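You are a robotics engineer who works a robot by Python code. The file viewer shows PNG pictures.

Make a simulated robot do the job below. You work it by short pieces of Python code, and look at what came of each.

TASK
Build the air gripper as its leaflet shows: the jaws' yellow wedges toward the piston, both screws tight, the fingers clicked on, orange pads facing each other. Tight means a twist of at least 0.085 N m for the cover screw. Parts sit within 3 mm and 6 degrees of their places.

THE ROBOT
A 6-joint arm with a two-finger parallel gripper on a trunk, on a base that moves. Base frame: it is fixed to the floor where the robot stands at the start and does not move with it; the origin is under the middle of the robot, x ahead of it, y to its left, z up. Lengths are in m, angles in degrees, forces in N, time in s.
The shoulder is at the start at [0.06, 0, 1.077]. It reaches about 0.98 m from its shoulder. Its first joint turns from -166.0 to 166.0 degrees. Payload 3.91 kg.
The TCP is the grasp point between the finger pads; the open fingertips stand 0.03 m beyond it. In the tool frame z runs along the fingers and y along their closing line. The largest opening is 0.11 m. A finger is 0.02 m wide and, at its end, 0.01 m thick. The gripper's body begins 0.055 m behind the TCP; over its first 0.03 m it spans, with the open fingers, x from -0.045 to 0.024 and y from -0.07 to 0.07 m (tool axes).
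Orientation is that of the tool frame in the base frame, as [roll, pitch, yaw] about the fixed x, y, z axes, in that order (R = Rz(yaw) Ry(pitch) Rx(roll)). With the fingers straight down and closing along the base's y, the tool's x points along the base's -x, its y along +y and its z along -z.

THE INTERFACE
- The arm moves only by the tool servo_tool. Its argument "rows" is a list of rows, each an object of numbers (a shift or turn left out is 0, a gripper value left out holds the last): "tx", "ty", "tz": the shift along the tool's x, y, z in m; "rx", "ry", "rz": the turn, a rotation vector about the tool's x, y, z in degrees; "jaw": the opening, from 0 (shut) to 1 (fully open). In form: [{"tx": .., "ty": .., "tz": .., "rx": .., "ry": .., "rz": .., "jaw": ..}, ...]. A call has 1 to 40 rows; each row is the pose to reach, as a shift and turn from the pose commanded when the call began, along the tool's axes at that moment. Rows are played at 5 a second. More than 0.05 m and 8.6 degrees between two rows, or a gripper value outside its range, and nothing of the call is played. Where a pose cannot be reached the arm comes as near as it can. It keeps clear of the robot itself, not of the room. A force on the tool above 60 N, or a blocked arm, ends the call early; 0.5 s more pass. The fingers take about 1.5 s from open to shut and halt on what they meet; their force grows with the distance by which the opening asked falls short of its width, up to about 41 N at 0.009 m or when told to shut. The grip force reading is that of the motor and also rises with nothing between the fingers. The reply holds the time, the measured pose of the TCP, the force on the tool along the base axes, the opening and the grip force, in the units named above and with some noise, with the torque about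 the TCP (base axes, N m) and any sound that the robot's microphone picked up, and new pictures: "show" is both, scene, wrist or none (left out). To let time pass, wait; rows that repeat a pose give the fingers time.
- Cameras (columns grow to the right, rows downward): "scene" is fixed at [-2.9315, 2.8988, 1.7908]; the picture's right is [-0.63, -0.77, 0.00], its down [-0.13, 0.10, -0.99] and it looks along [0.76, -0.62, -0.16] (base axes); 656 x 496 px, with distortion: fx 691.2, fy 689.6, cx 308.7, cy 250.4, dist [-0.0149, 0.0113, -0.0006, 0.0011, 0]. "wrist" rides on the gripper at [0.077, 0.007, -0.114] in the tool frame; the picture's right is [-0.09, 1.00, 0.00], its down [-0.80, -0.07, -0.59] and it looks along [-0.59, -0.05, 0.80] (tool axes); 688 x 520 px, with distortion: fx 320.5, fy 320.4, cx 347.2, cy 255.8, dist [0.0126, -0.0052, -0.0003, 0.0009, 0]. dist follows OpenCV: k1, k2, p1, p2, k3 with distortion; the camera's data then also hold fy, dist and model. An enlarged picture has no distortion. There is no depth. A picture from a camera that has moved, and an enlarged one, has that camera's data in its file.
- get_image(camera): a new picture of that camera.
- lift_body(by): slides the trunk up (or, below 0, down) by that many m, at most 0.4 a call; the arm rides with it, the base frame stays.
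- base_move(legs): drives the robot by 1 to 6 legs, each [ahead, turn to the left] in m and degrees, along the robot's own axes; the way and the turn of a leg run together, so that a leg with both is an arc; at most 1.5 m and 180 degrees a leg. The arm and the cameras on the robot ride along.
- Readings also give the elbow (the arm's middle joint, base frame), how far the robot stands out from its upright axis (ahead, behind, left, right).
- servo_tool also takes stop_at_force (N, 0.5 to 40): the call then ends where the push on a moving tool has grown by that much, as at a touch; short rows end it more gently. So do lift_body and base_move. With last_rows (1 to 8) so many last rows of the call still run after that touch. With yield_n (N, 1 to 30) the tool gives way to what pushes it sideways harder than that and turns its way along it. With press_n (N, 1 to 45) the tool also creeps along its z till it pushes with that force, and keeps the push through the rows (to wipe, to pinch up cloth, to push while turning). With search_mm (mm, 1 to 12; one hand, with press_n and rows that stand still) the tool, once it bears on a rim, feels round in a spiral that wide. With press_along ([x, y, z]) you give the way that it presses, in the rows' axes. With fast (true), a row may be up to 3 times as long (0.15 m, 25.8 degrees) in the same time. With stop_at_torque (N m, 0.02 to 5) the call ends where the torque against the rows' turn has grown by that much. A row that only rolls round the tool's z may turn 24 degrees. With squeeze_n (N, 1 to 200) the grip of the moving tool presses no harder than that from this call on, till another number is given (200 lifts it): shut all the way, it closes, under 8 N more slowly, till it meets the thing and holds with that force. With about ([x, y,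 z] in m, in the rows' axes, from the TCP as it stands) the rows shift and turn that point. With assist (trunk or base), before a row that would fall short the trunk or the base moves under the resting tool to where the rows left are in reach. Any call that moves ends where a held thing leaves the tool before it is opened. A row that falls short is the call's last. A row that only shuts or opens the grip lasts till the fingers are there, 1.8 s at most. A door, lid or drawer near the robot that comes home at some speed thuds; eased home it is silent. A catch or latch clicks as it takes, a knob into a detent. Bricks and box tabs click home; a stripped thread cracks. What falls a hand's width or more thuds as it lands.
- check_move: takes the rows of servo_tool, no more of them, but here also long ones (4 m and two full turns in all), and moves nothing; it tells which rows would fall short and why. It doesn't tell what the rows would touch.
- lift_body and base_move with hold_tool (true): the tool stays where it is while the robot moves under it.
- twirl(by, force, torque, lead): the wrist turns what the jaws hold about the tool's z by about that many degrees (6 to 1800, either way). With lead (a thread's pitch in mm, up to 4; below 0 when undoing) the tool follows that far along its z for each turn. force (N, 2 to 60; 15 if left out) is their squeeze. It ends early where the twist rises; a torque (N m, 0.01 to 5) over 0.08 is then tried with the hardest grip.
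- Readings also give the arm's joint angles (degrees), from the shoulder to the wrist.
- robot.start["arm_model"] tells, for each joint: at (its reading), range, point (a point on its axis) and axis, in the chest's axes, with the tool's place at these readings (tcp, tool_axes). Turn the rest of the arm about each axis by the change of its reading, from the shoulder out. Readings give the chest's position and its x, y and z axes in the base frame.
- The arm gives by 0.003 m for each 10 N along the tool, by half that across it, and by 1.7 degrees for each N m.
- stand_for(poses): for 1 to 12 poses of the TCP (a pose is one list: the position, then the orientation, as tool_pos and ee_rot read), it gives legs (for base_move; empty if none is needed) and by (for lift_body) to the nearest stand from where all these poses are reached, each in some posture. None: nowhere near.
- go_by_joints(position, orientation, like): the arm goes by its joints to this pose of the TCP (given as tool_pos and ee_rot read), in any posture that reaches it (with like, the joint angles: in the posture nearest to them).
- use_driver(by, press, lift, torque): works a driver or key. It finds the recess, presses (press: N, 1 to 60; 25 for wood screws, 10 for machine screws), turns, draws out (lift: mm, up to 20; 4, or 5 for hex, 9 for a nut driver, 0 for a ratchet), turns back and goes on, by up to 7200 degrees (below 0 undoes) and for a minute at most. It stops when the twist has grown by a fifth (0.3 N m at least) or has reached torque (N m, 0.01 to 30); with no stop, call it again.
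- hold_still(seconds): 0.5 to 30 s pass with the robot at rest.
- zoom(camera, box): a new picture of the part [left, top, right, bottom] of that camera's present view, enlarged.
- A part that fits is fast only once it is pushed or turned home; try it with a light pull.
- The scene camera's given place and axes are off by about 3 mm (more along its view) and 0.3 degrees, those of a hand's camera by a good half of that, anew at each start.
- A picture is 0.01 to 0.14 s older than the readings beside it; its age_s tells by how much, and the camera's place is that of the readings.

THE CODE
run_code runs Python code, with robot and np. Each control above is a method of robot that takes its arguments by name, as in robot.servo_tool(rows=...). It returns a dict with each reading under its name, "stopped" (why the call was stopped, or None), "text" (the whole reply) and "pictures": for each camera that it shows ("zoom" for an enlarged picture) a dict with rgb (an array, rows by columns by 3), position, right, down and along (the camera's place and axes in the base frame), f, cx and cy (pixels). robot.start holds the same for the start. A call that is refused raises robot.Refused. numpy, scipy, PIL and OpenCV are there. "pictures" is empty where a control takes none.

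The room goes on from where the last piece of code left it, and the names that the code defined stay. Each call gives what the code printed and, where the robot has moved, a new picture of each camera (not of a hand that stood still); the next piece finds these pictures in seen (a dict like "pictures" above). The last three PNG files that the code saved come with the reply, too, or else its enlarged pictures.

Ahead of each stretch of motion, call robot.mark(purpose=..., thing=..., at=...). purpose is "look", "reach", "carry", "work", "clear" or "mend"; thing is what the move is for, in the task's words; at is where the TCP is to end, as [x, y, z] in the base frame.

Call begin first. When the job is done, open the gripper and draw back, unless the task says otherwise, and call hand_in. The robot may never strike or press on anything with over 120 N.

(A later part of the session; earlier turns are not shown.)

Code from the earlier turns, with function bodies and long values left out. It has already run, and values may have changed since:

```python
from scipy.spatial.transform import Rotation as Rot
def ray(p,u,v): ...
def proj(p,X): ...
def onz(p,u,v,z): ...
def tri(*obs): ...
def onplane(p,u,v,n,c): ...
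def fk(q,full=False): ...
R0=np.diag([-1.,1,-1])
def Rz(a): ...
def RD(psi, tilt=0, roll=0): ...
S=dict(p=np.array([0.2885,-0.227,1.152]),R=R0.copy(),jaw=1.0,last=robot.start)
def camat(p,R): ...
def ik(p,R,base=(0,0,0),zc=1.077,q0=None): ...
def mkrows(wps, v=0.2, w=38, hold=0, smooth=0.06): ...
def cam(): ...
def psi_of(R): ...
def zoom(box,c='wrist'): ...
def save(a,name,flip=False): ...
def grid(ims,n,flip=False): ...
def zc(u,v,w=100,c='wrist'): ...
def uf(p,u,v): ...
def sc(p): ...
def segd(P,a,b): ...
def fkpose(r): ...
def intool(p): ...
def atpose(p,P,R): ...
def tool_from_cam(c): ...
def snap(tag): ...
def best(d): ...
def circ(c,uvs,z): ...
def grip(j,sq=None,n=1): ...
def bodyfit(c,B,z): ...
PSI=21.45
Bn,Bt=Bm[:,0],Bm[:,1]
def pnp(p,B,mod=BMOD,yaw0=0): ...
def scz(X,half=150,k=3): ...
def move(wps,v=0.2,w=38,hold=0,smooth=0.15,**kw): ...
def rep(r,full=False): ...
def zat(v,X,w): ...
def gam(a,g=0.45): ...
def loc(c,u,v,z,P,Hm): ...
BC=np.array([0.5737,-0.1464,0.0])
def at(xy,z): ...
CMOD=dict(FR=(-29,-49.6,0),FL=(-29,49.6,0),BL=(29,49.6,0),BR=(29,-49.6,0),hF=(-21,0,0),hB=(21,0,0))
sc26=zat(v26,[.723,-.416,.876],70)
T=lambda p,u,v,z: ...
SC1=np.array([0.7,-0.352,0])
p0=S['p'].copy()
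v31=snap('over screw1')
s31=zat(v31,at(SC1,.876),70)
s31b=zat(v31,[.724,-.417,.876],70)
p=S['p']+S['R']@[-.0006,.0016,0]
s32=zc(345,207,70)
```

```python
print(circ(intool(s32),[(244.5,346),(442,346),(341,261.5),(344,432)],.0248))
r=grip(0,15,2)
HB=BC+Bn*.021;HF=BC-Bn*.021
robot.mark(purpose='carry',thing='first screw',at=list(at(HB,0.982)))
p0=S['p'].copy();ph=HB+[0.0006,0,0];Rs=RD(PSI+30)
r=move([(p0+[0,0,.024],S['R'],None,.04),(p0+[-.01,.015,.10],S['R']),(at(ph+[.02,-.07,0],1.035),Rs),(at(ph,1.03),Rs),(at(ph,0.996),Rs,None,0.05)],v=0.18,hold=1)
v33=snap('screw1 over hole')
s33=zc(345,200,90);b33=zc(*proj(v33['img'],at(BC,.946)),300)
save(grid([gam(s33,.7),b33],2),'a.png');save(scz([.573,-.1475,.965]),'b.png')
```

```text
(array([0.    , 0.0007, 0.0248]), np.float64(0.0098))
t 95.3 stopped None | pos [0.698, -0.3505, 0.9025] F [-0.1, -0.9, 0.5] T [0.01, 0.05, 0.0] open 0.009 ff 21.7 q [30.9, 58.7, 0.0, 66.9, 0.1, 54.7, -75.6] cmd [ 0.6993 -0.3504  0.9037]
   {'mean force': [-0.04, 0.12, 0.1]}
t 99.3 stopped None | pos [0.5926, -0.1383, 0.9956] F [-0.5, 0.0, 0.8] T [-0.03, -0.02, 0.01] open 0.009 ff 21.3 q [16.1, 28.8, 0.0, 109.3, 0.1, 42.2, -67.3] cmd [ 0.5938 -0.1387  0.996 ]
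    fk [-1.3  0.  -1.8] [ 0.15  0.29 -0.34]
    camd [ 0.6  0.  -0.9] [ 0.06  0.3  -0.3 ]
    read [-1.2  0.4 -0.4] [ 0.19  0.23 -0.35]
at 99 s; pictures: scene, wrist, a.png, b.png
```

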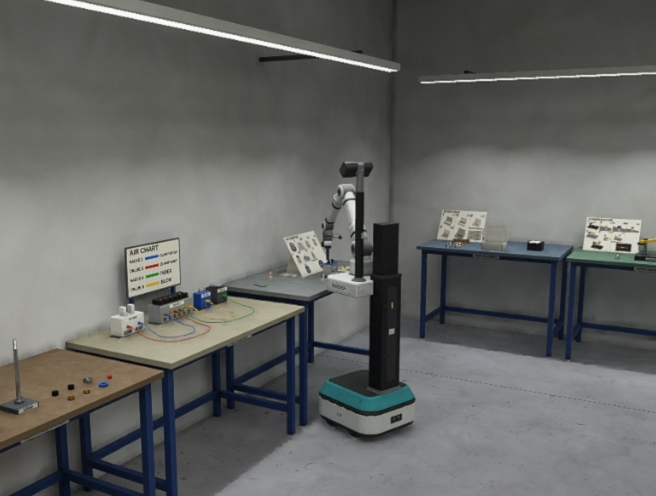

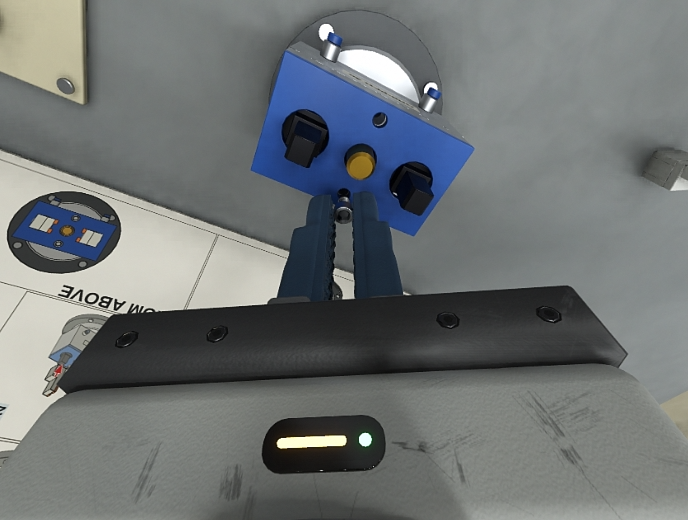

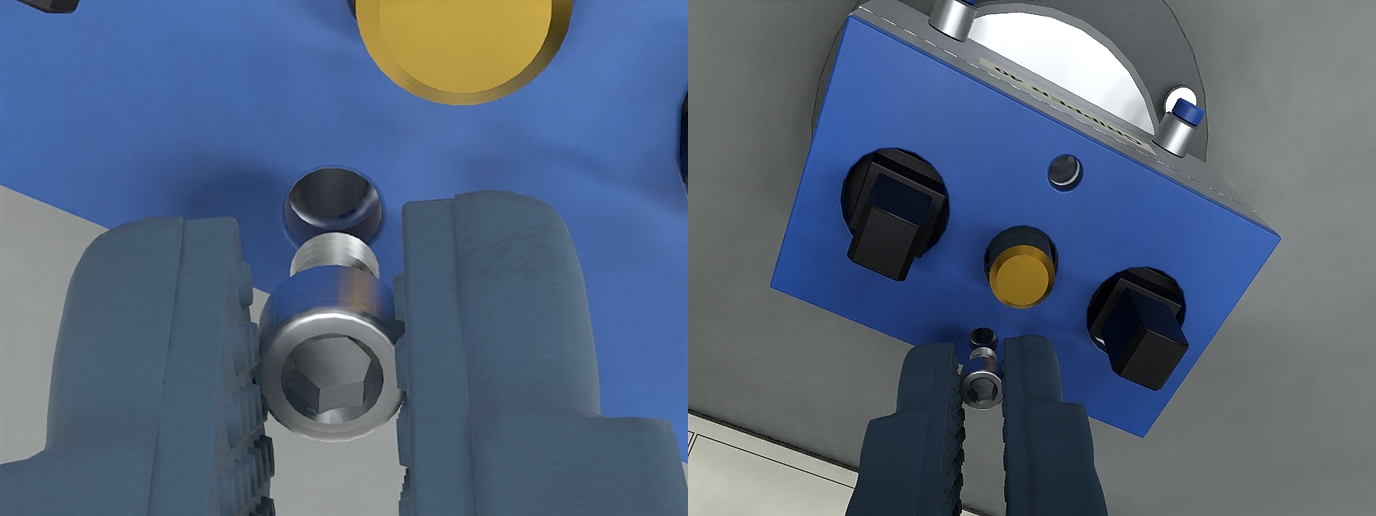

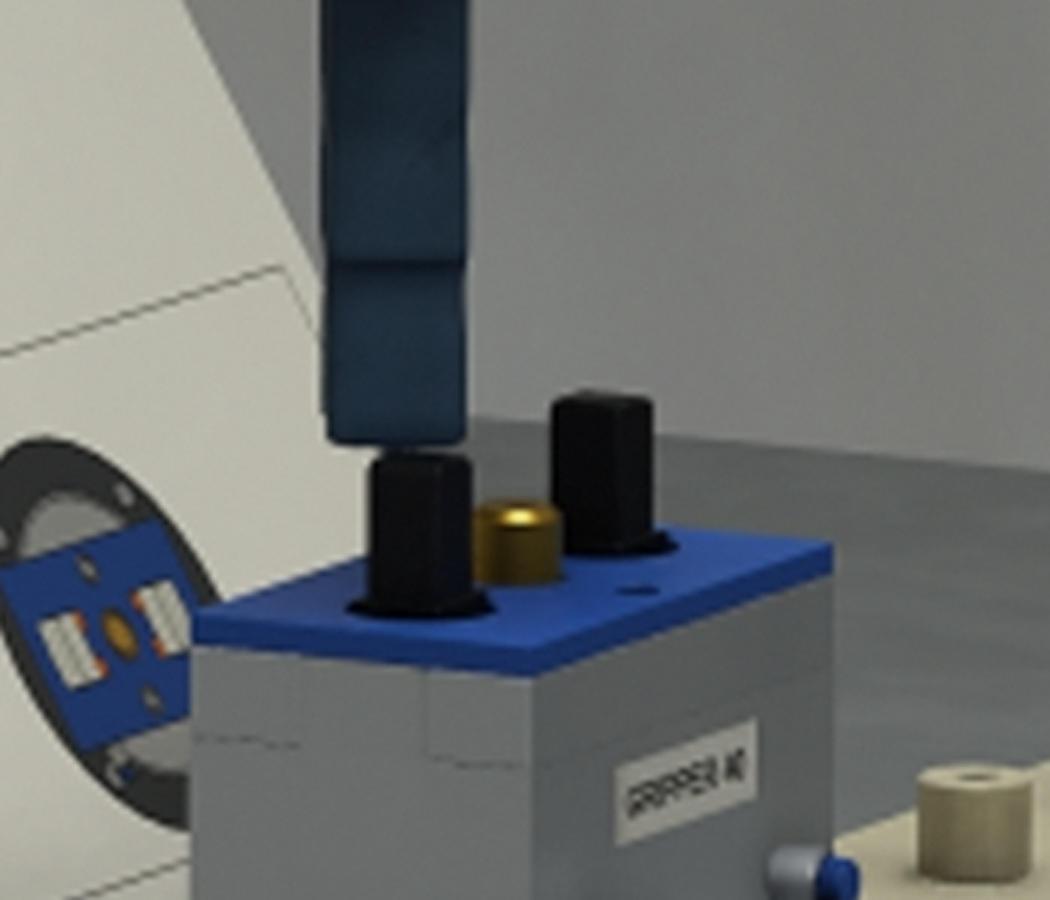

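```python
C33=dict(FR=(850-688,14),FL=(1280-688,238.5),BL=(1144-688,438),BR=(769.5-688,286.5),hF=(1065-688,173))
x=pnp(b33,C33,CMOD,yaw0=-30)
Rb=Rot.from_rotvec(x[3:]).as_matrix()@R0@Rz(-30);h=x[:3]+Rb@[.021,0,0];print('hole',h*1000)
print('hole circ',circ(intool(s33),[(282,212),(386,210),(332,165),(291,241),(376,238)],h[2]))
print('head',circ(intool(s33),[(257.5,376),(408,376),(333,311),(335,442)],.0248))
for z in(.040,.042,.044): print('tip',circ(intool(s33),[(290.5,268),(380,268),(335,232),(303,245),(366,245)],z))
s33z=zc(345,205,50);save(gam(s33z,.7),'a.png')
```

```text
in tool mm [18.25 10.17 49.68] rot [ 0.26 -0.08 -0.18] rms 0.94
hole [ 0.0312 -0.2726 49.6069]
hole circ (array([-0.0001, -0.0002,  0.0496]), np.float64(0.0075))
head (array([0.0003, 0.0001, 0.0248]), np.float64(0.0096))
tip (array([-0.  ,  0.  ,  0.04]), np.float64(0.0062))
tip (array([-0.001 , -0.0001,  0.042 ]), np.float64(0.0063))
tip (array([-0.0021, -0.0002,  0.044 ]), np.float64(0.0064))
at 99 s; pictures: a.png
```

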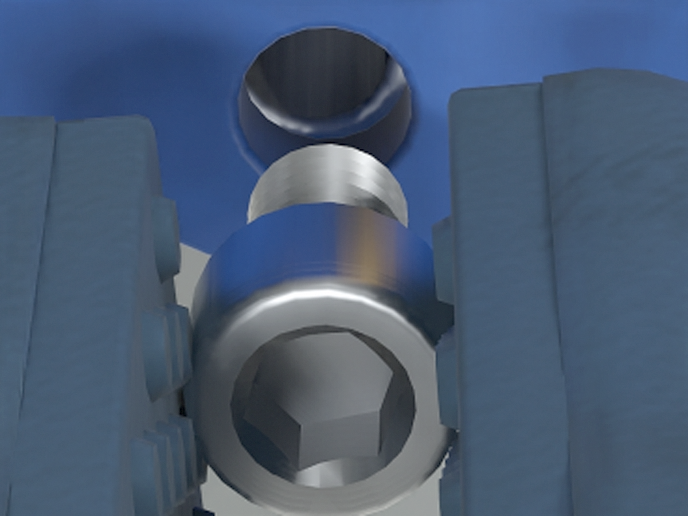

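```python
p=S['p']+S['R']@[-.0002,-.0001,0]
r=move([(p-[0,0,.003],S['R']),(p-[0,0,.018],S['R'])],v=0.012,stop_at_force=3)
v34=snap('screw1 in hole')
s34=zc(345,205,80);b34=zc(*proj(v34['img'],at(BC,.946)),320)
save(grid([gam(s34,.7),b34],2),'a.png');save(scz([.573,-.1475,.965]),'b.png')
```

```text
t 101.8 stopped stopped in row 10: the force on the tool changed by as much as was asked; the commanded pose now lies on the row's line, as far along as the tool got | pos [0.5923, -0.1399, 0.9787] F [-0.1, 0.1, 0.5] T [0.01, -0.03, -0.01] open 0.0087 ff 19.8 q [16.1, 30.3, 0.0, 109.7, 0.0, 40.2, -67.3] cmd [ 0.594  -0.1386  0.9795]
    fk [-1.2 -0.4 -0.2] [ 0.06  0.2  -0.26]
    camd [-0.3 -1.8  1. ] [ 0.1   0.21 -0.37]
    read [-1.7 -1.3 -0.8] [ 0.05  0.22 -0.35]
at 102 s; pictures: scene, wrist, a.png, b.png
```

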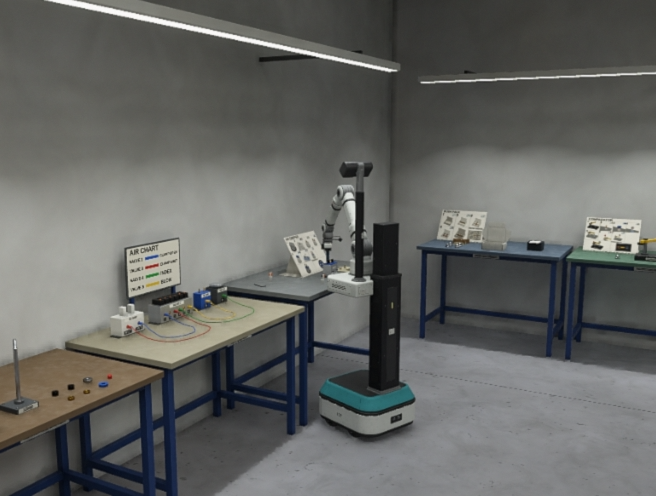

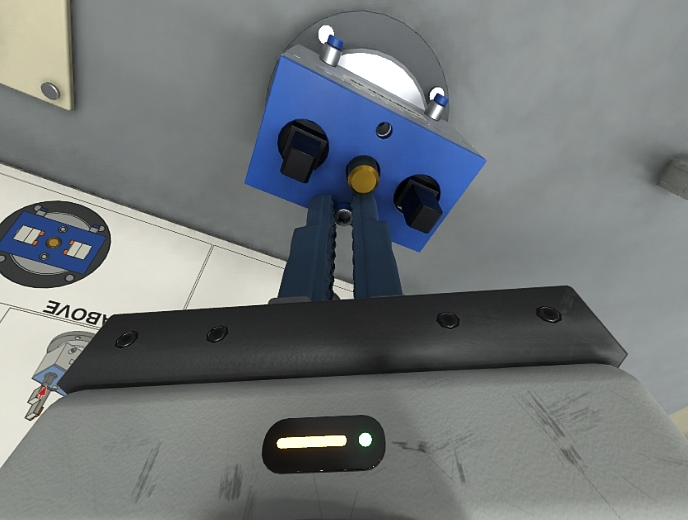

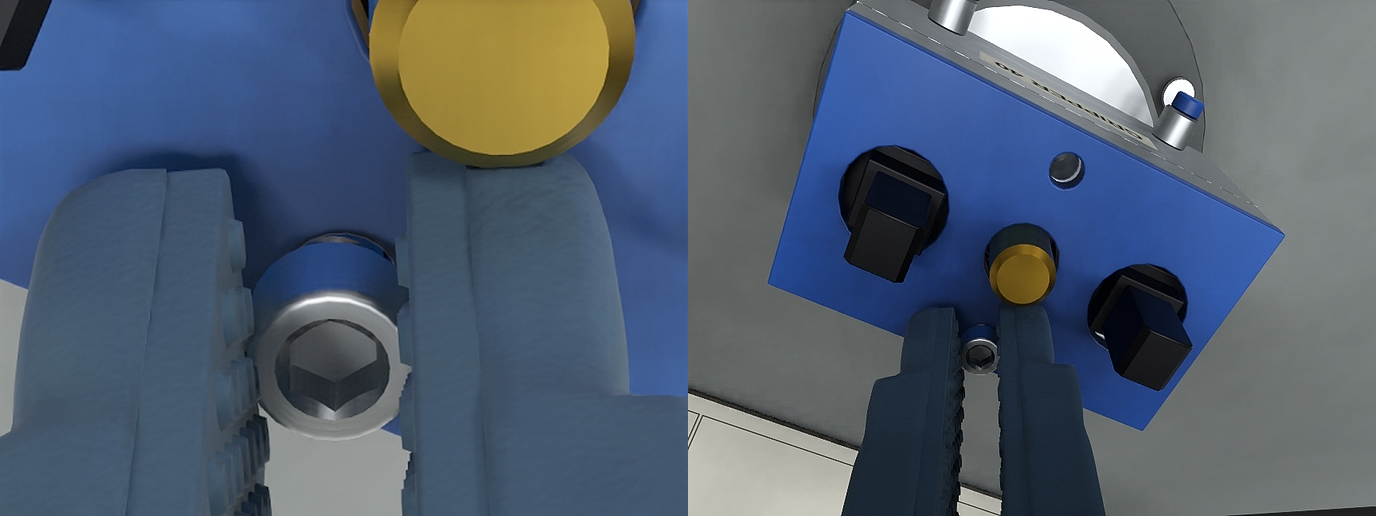

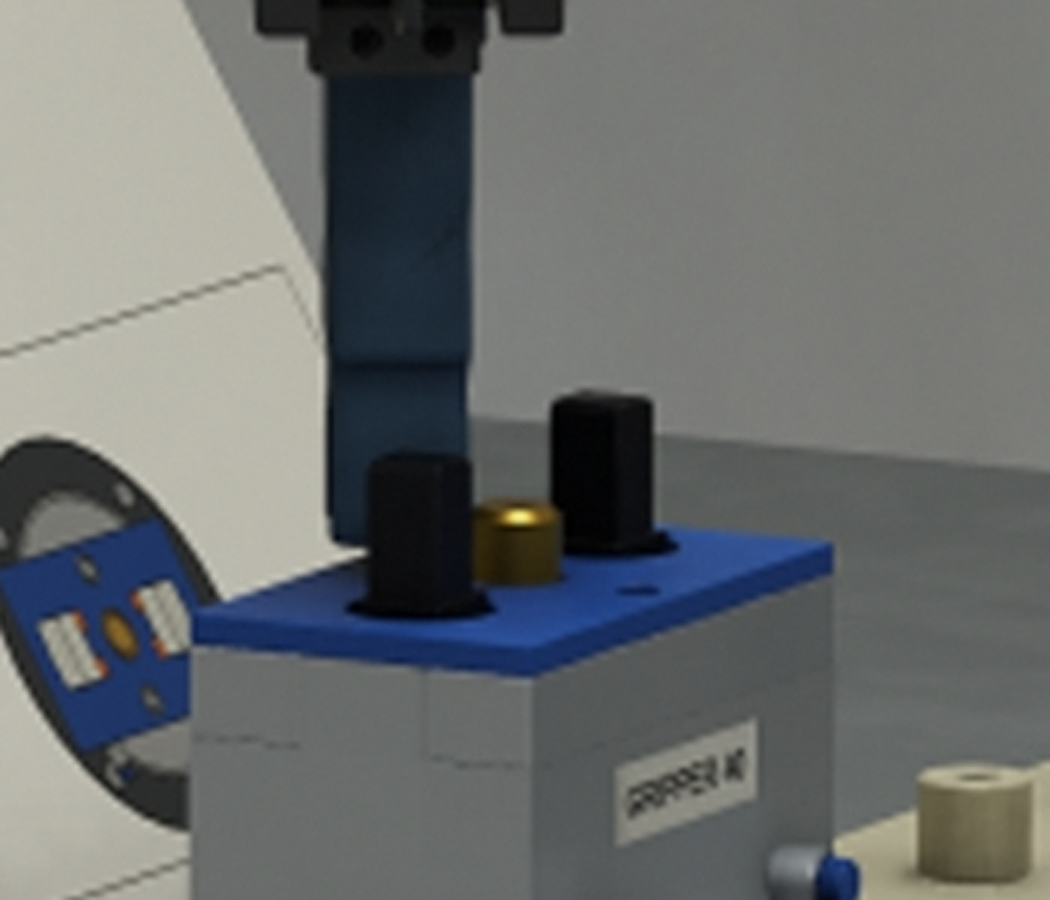

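```python
C34=dict(FR=(846-688,11),FL=(1284.5-688,236),BL=(1143.5-688,431),BR=(767.5-688,282),hF=(1066.5-688,170))
x=pnp(b34,C34,CMOD,yaw0=-30)
Rb=Rot.from_rotvec(x[3:]).as_matrix()@R0@Rz(-30);h=x[:3]+Rb@[.021,0,0];print('hole',h*1000)
s34z=zc(345,212,50);save(grid([gam(s33z,.7),gam(s34z,.7)],2),'a.png')
```

```text
in tool mm [17.68 10.72 34.33] rot [-0.38  0.04 -0.29] rms 0.96
hole [-0.5605  0.3165 34.4123]
at 102 s; pictures: a.png
```

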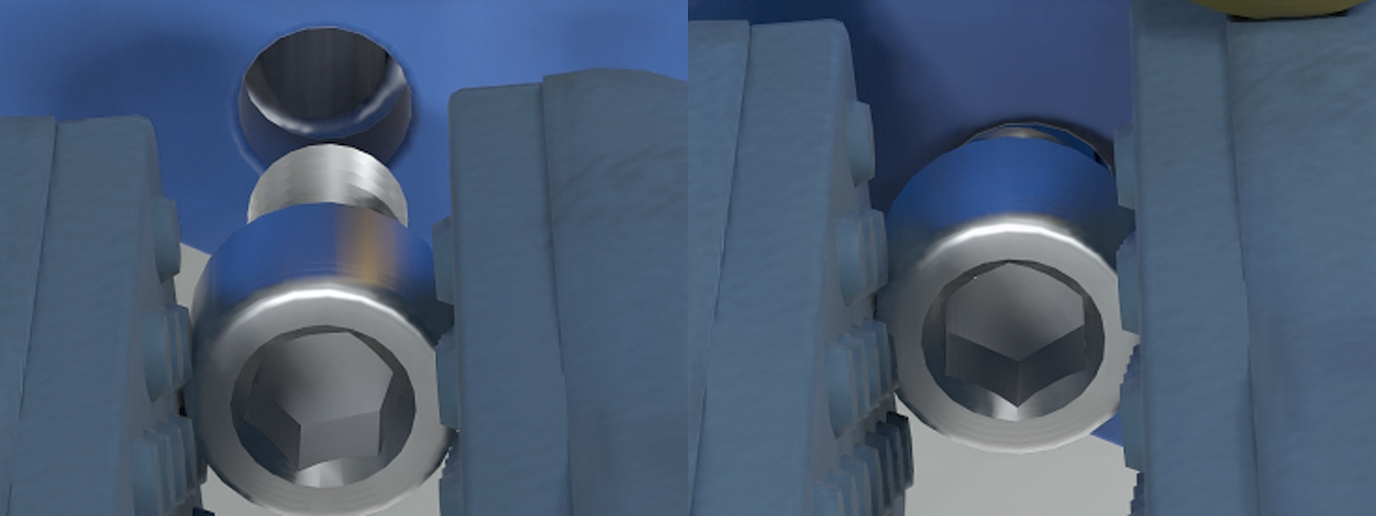

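```python
def turn(deg,dz=0.0,n=3,dxy=(0,0),**kw):
    rows=[dict(rz=deg*(i+1)/n,tz=dz*(i+1)/n,tx=dxy[0]*(i+1)/n,ty=dxy[1]*(i+1)/n) for i in range(n)]
    r=robot.servo_tool(rows=rows,**kw);ps=psi_of(S['R']);f=1
    if r['stopped']:
        f=np.clip((ps-psi_of(fkpose(r)[1]))/deg,0,1)
    S['p']=S['p']+S['R']@np.r_[dxy,dz]*f;S['R']=RD(ps-deg*f);S['last']=r
    return r
def regrip(psi_to,dz=0.0,dxy=(0,0),sq=15,op=0.145):
    deg=psi_of(S['R'])-psi_to;n=max(1,int(np.ceil(abs(deg)/21)))
    d=S['R'].T@np.r_[dxy,-dz]
    rows=[dict(jaw=op)]+[dict(rz=deg*(i+1)/n,tx=d[0]*(i+1)/n,ty=d[1]*(i+1)/n,tz=d[2]*(i+1)/n,jaw=op) for i in range(n)]
    rows.append(dict(rows[-1],jaw=0.0))
    r=robot.servo_tool(rows=[{k:float(v) for k,v in x.items()} for x in rows],squeeze_n=sq)
    S['p']=S['p']+np.r_[dxy,-dz];S['R']=RD(psi_to);S['last']=r;S['jaw']=0
    return r
robot.mark(purpose='work',thing='first screw',at=list(at(HB,0.977)))
try:
    r=turn(60,0.00015,stop_at_torque=0.09);rep(r)
except robot.Refused as e:
    print('refused',e)
v35=snap('stroke1')
s35=zc(345,212,50);b35=zc(*proj(v35['img'],at(BC,.946)),320)
save(grid([gam(s35,.7),b35],2),'a.png');save(scz([.573,-.1475,.965]),'b.png')
```

```text
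t 102.7 stopped None | pos [0.5923, -0.1388, 0.978] F [-0.4, -0.5, 0.6] T [-0.02, 0.0, 0.0] open 0.0087 ff 20.3 q [16.0, 30.3, 0.0, 109.7, -0.1, 40.3, -7.2] cmd [ 0.594  -0.1386  0.9793]
    fk [-1.4  0.4 -0.1] [ 0.02  0.32 -0.19]
    camd [-0.6 -0.5  1.9] [ 0.08  0.36 -0.3 ]
    read [-1.7 -0.2 -1.3] [ 0.05  0.3  -0.45]
at 103 s; pictures: scene, wrist, a.png, b.png
```

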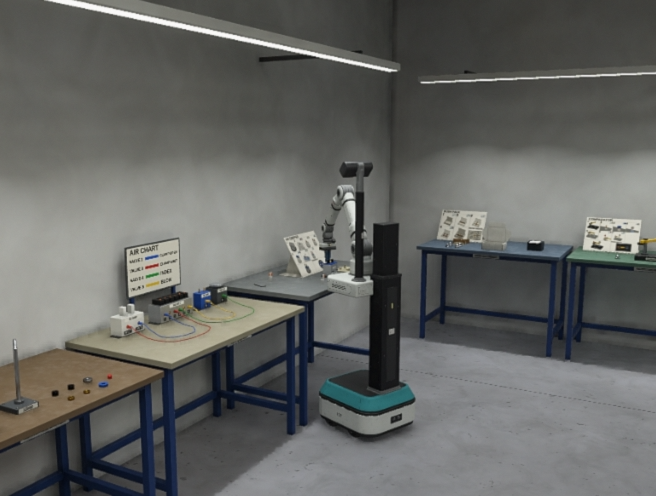

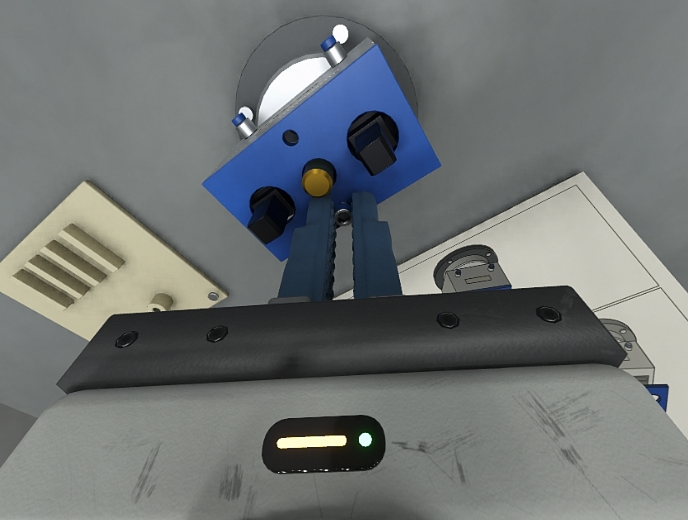

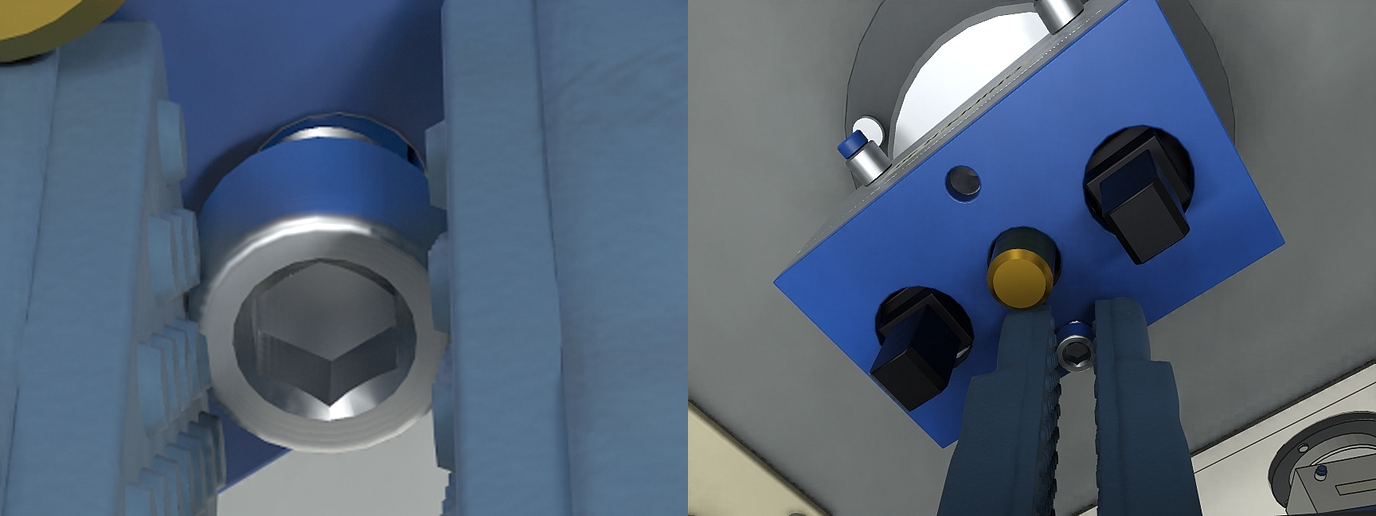

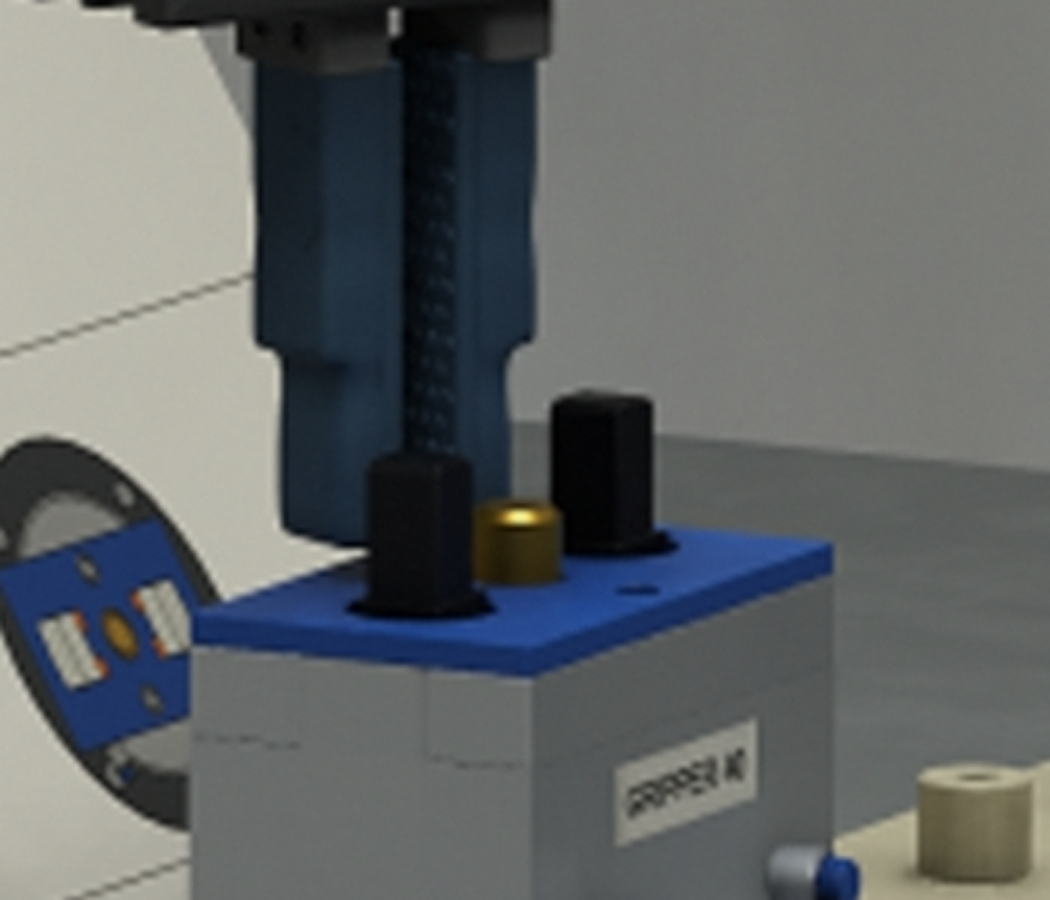

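```python
def brief(r): return (r['time_s'],r['stopped'],r['tool_pos'][2],r['wrist_force'],r['wrist_torque'][2],r['opening'],r['finger_force'],r['joint angles'][6],r.get('sound'))
for i in range(6):
    r=regrip(PSI+31,dxy=Bn[:2]*0.0004 if i==0 else (0,0));print('regrip',brief(r))
    if r['stopped'] or not 0.007<r['opening']<0.011: break
    r=turn(61,0.00015,stop_at_torque=0.09);print('turn  ',brief(r))
    if r['stopped']: break
v36=snap('stroke7')
s36=zc(345,212,50);b36=zc(*proj(v36['img'],at(BC,.946)),330)
save(grid([gam(s36,.7),b36],2),'a.png');save(scz([.573,-.1475,.965]),'b.png')
```

```text
regrip (105.1, None, 0.9791, [2.1, 1.1, 0.2], -0.01, 0.0087, 21.4, -68.7, None)
turn   (106.2, None, 0.9789, [2.0, -1.7, 0.4], -0.03, 0.0087, 21.2, -7.0, None)
regrip (108.5, None, 0.9788, [0.3, 0.2, 0.9], 0.0, 0.0087, 22.6, -68.6, None)
turn   (109.6, None, 0.9786, [-0.6, -0.6, 2.3], -0.05, 0.0086, 22.2, -7.6, None)
regrip (111.9, None, 0.98, [-1.3, -0.6, 0.6], -0.03, 0.0088, 15.1, -68.5, None)
turn   (113.0, None, 0.9798, [-1.1, -0.2, 1.3], 0.02, 0.0088, 14.7, -7.7, None)
regrip (115.1, None, 0.9785, [0.4, 0.3, 1.1], -0.03, 0.0087, 21.5, -68.4, None)
turn   (116.2, None, 0.9798, [-0.3, -0.8, 1.1], 0.0, 0.0087, 21.7, -7.3, None)
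regrip (118.6, None, 0.9784, [0.4, 0.0, 0.5], -0.01, 0.0087, 28.6, -68.4, None)
turn   (119.7, None, 0.9783, [1.5, -2.1, 1.0], -0.02, 0.0086, 28.0, -7.6, None)
regrip (122.2, None, 0.9802, [-0.5, -0.6, 1.6], -0.02, 0.0086, 25.3, -68.4, None)
turn   (123.3, None, 0.9788, [1.1, -1.5, -0.2], 0.01, 0.0086, 25.4, -7.3, None)
    fk [-0.1  0.1  0.9] [ 0.02 -0.18 -0.24]
    camd [-0.4 -0.4  0. ] [ 0.1  -0.08 -0.23]
    read [-0.  -0.2  0.4] [-0.11 -0.08 -0.35]
at 123 s; pictures: scene, wrist, a.png, b.png
```

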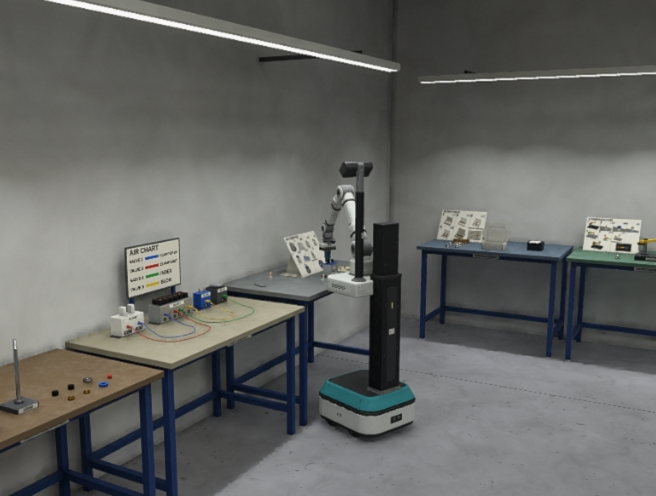

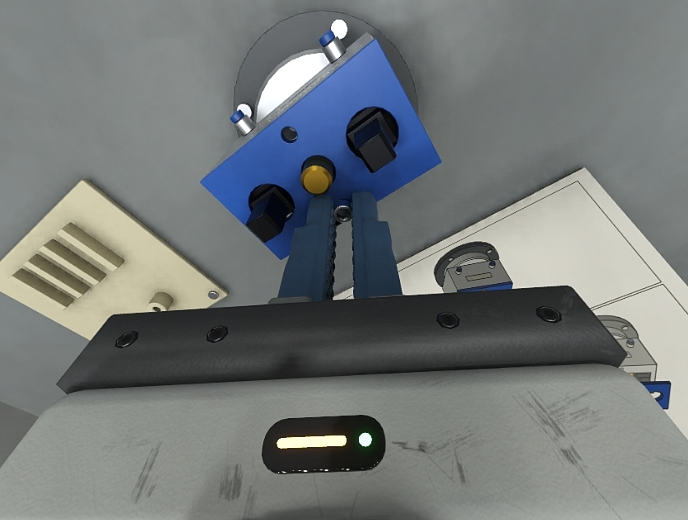

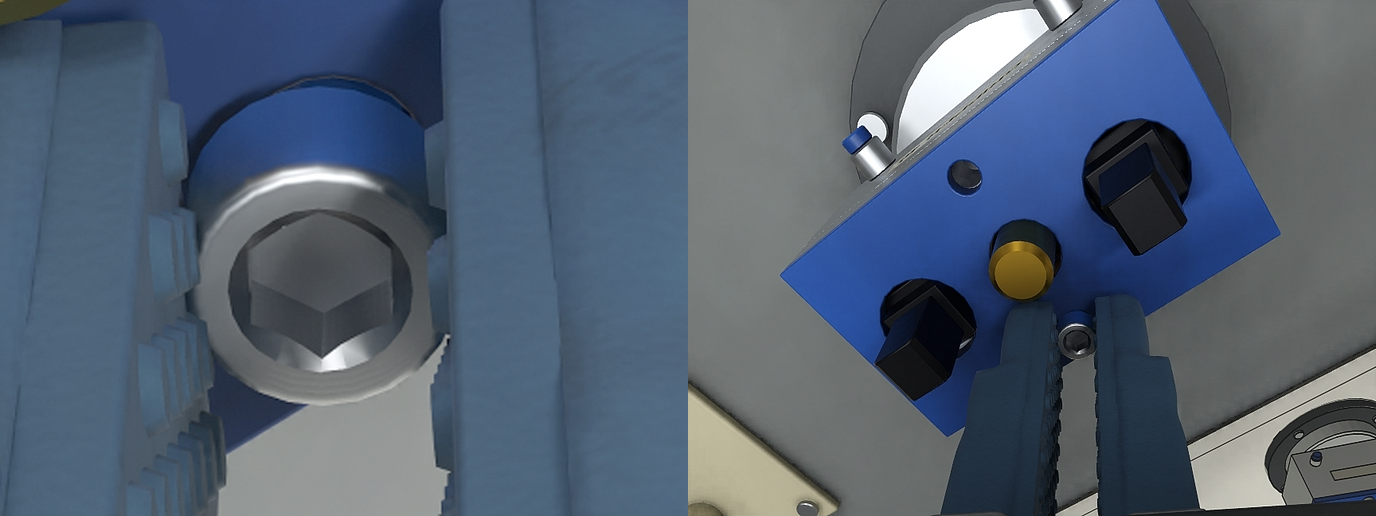

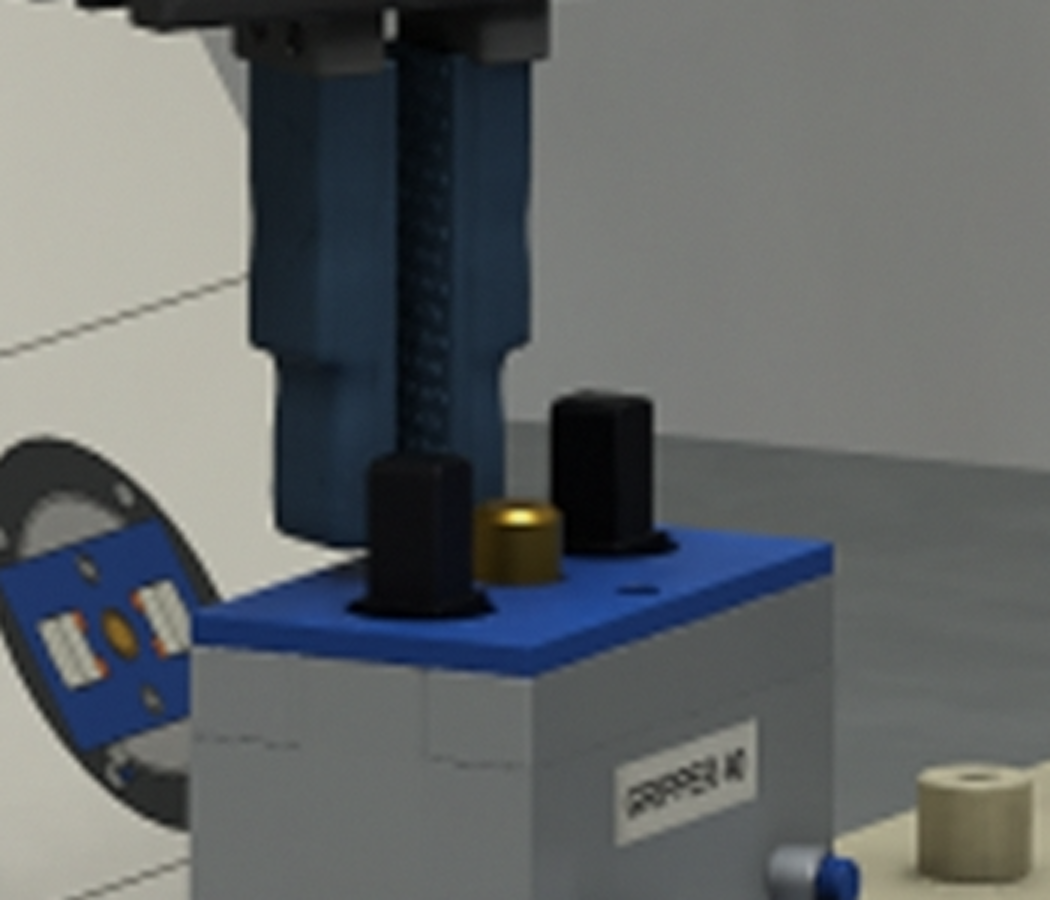

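```python
C36=dict(FR=(779-688,275),BL=(1281-688,234),BR=(948-688,437),hF=(965-688,177))
x=pnp(b36,C36,CMOD,yaw0=30)
Rb=Rot.from_rotvec(x[3:]).as_matrix()@R0@Rz(30);h=x[:3]+Rb@[.021,0,0];print('hole',h*1000)
print('head',circ(intool(s36),[(229,291),(412,291),(320,209),(322,372)],.0250))
for i in range(11):
    r=regrip(PSI+31.5,dxy=-Bn[:2]*0.0003 if i==0 else (0,0))
    if r['stopped'] or not 0.007<r['opening']<0.011: print('regrip',brief(r));break
    r=turn(62,0.00017,stop_at_torque=0.09);print('turn  ',brief(r))
    if r['stopped']: break
v37=snap('stroke18')
s37=zc(345,212,50);b37=zc(*proj(v37['img'],at(BC,.946)),350)
save(grid([gam(s37,.7),b37],2),'a.png');save(scz([.573,-.1475,.965]),'b.png')
```

```text
in tool mm [19.96 -9.85 33.25] rot [0.64 0.42 0.19] rms 0.16
hole [ 1.7407  0.5884 33.5017]
head (array([0.001, 0.   , 0.025]), np.float64(0.0065))
turn   (127.3, None, 0.9777, [2.1, -3.5, -0.8], -0.03, 0.0086, 15.5, -6.5, None)
turn   (131.2, None, 0.9805, [-0.6, -0.1, 3.0], 0.03, 0.0077, 21.2, -6.6, None)
turn   (134.6, None, 0.9774, [0.9, -1.6, 0.5], 0.01, 0.0084, 20.5, -6.6, None)
turn   (138.0, None, 0.9782, [2.1, -1.5, -0.4], 0.04, 0.0084, 22.1, -6.9, None)
turn   (141.5, None, 0.9785, [1.1, -1.1, 0.6], -0.02, 0.0084, 19.5, -6.3, None)
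turn   (144.9, None, 0.9786, [1.4, -2.2, 0.4], 0.0, 0.0084, 22.7, -6.4, None)
turn   (148.1, None, 0.9787, [1.1, -2.0, 1.0], 0.01, 0.0085, 19.1, -6.4, None)
turn   (151.8, None, 0.9774, [-1.1, 0.4, 0.4], -0.02, 0.0089, 23.3, -6.9, None)
turn   (155.8, None, 0.9776, [-0.7, 0.1, 1.1], 0.0, 0.0087, 23.6, -6.9, None)
turn   (159.4, None, 0.9781, [0.2, -0.8, 1.2], 0.04, 0.0088, 23.0, -6.6, None)
turn   (163.2, None, 0.9758, [-0.9, 1.1, 0.4], 0.01, 0.0091, 23.1, -6.9, None)
    fk [-0.9  0.2  0.2] [ 0.09  0.09 -0.24]
    camd [-1.1 -1.1  1.3] [ 0.11  0.11 -0.22]
    read [-1.1  0.3 -0.8] [ 0.11  0.08 -0.25]
at 163 s; pictures: scene, wrist, a.png, b.png
```

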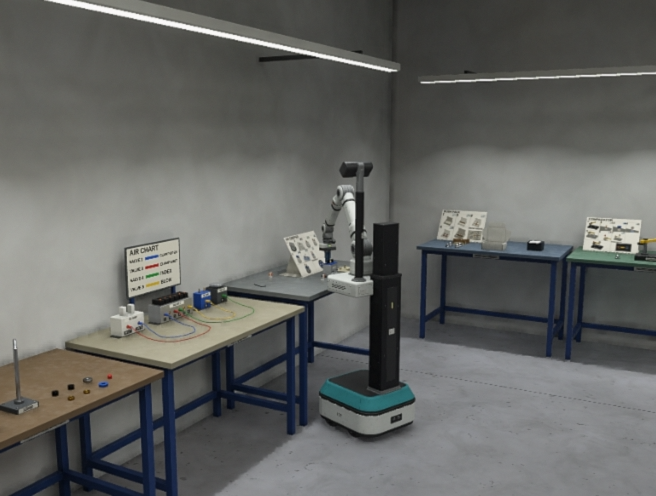

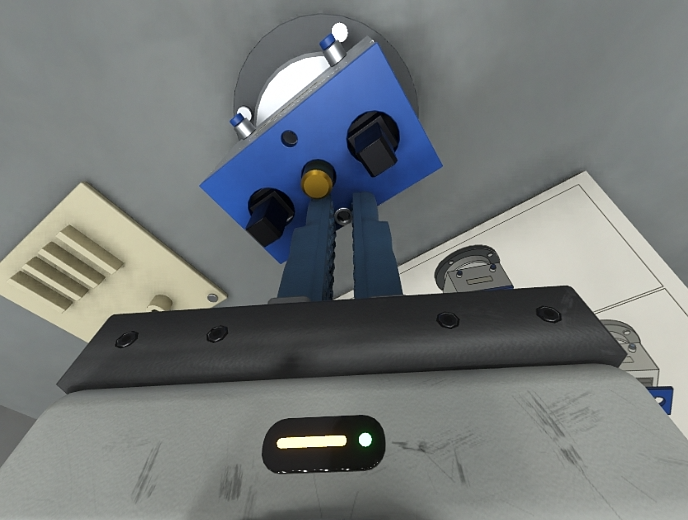

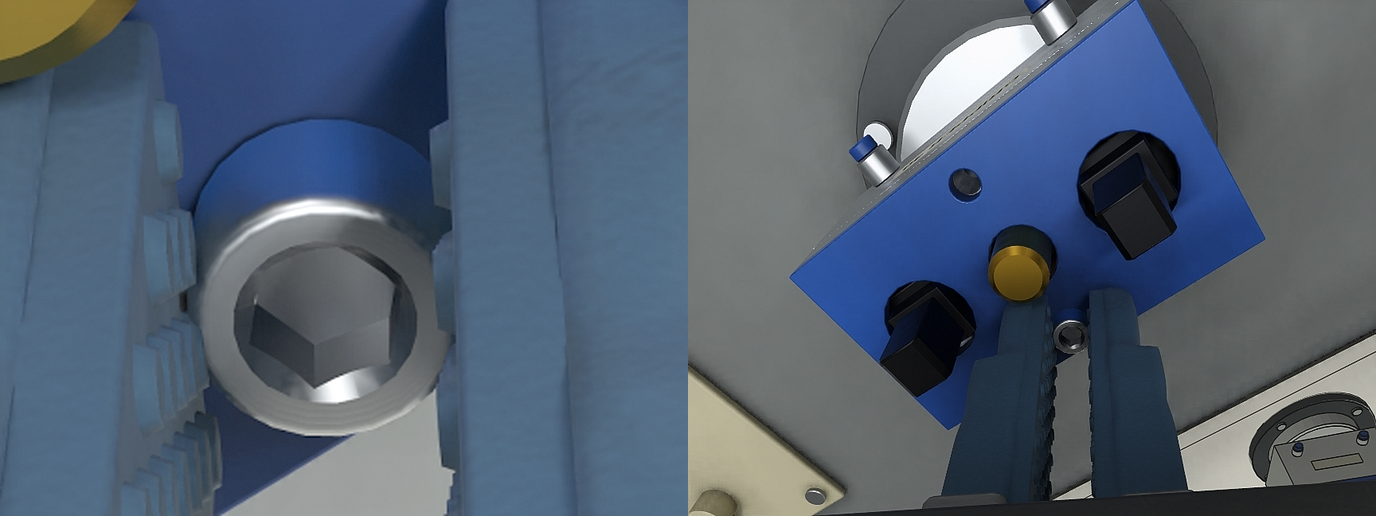

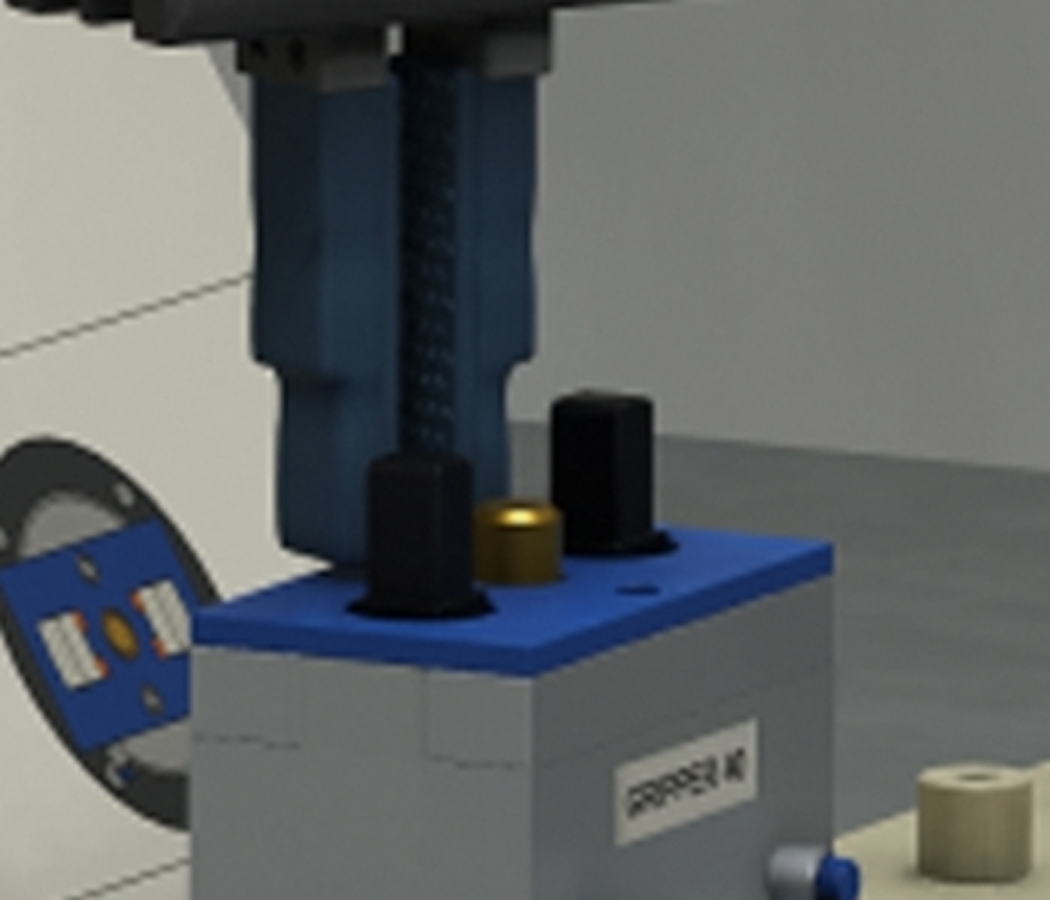

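```python
C37=dict(FR=(789-688,277),BL=(1265.5-688,238.5),BR=(949-688,430.5),hF=(965.5-688,184.5))
x=pnp(b37,C37,CMOD,yaw0=30)
Rb=Rot.from_rotvec(x[3:]).as_matrix()@R0@Rz(30);h=x[:3]+Rb@[.021,0,0];print('hole',h*1000)
for i in range(10):
    r=regrip(PSI+31.5)
    if r['stopped'] or not 0.007<r['opening']<0.011: print('regrip',brief(r));break
    r=turn(62,0.00003,stop_at_torque=0.09);print('turn  ',brief(r))
    if r['stopped'] or abs(r['wrist_torque'][2])>0.07: print(r['text']);break
v38=snap('stroke28')
s38=zc(345,212,50);b38=zc(*proj(v38['img'],at(BC,.946)),350)
save(grid([gam(s38,.7),b38],2),'a.png');save(scz([.573,-.1475,.965]),'b.png')
```

```text
in tool mm [18.83 -9.76 31.28] rot [ 0.55 -0.15  0.17] rms 0.16
hole [ 0.6105  0.6857 31.3278]
turn   (166.8, None, 0.9759, [-0.2, 0.7, 1.0], 0.01, 0.0091, 26.4, -6.8, None)
turn   (170.2, None, 0.976, [-0.8, -0.9, -0.1], 0.0, 0.0087, 22.9, -6.8, None)
turn   (173.4, None, 0.976, [-0.7, 0.1, 1.1], -0.01, 0.0092, 17.4, -6.7, None)
turn   (176.9, None, 0.9762, [-0.6, 0.1, 0.1], 0.02, 0.0088, 25.5, -6.7, None)
turn   (180.3, None, 0.9757, [-0.7, -1.1, 0.1], -0.01, 0.0088, 22.0, -6.8, None)
turn   (183.7, None, 0.9765, [-0.1, 0.2, 0.7], 0.03, 0.0083, 17.4, -6.9, None)
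turn   (186.9, 'stopped in row 3: the torque grew by the amount asked; the commanded pose is now the measured one', 0.9765, [-0.3, 0.9, 1.0], 0.01, 0.0078, 23.9, -45.2, None)
time_s: 186.9
tool_pos: [0.5934, -0.1382, 0.9765]
ee_rot: [179.8, -0.2, -150.8]
wrist_force: [-0.3, 0.9, 1.0]
wrist_torque: [-0.01, -0.01, 0.01]
opening: 0.0078
finger_force: 23.9
joint angles: [16.0, 30.5, 0.0, 109.7, -0.1, 40.0, -45.2]
elbow: [0.3386, -0.0663, 1.4426]
joints allow a turn about the tool's z of: [210.0, -120.0]
trunk travel left (down, up): [-0.542, 0.068]
robot x, y, heading: [0.0501, 0.0016, 0.3]
stands out: [0.598, 0.26, 0.263, 0.263]
chest position: [0.0522, 0.0004, 1.1168]
chest axes: [[1.0, -0.0003, -0.0001], [0.0003, 1.0, 0.0], [0.0001, 0.0, 1.0]]
stopped in row 3: the torque grew by the amount asked; the commanded pose is now the measured one
    fk [-0.7  0.6  0.9] [-0.    0.23 -0.  ]
    camd [-0.2  0.6  2.3] [ 0.04  0.28 -0.04]
    read [-0.7  0.4  0.1] [ 0.08  0.27 -0.06]
at 187 s; pictures: scene, wrist, a.png, b.png
```

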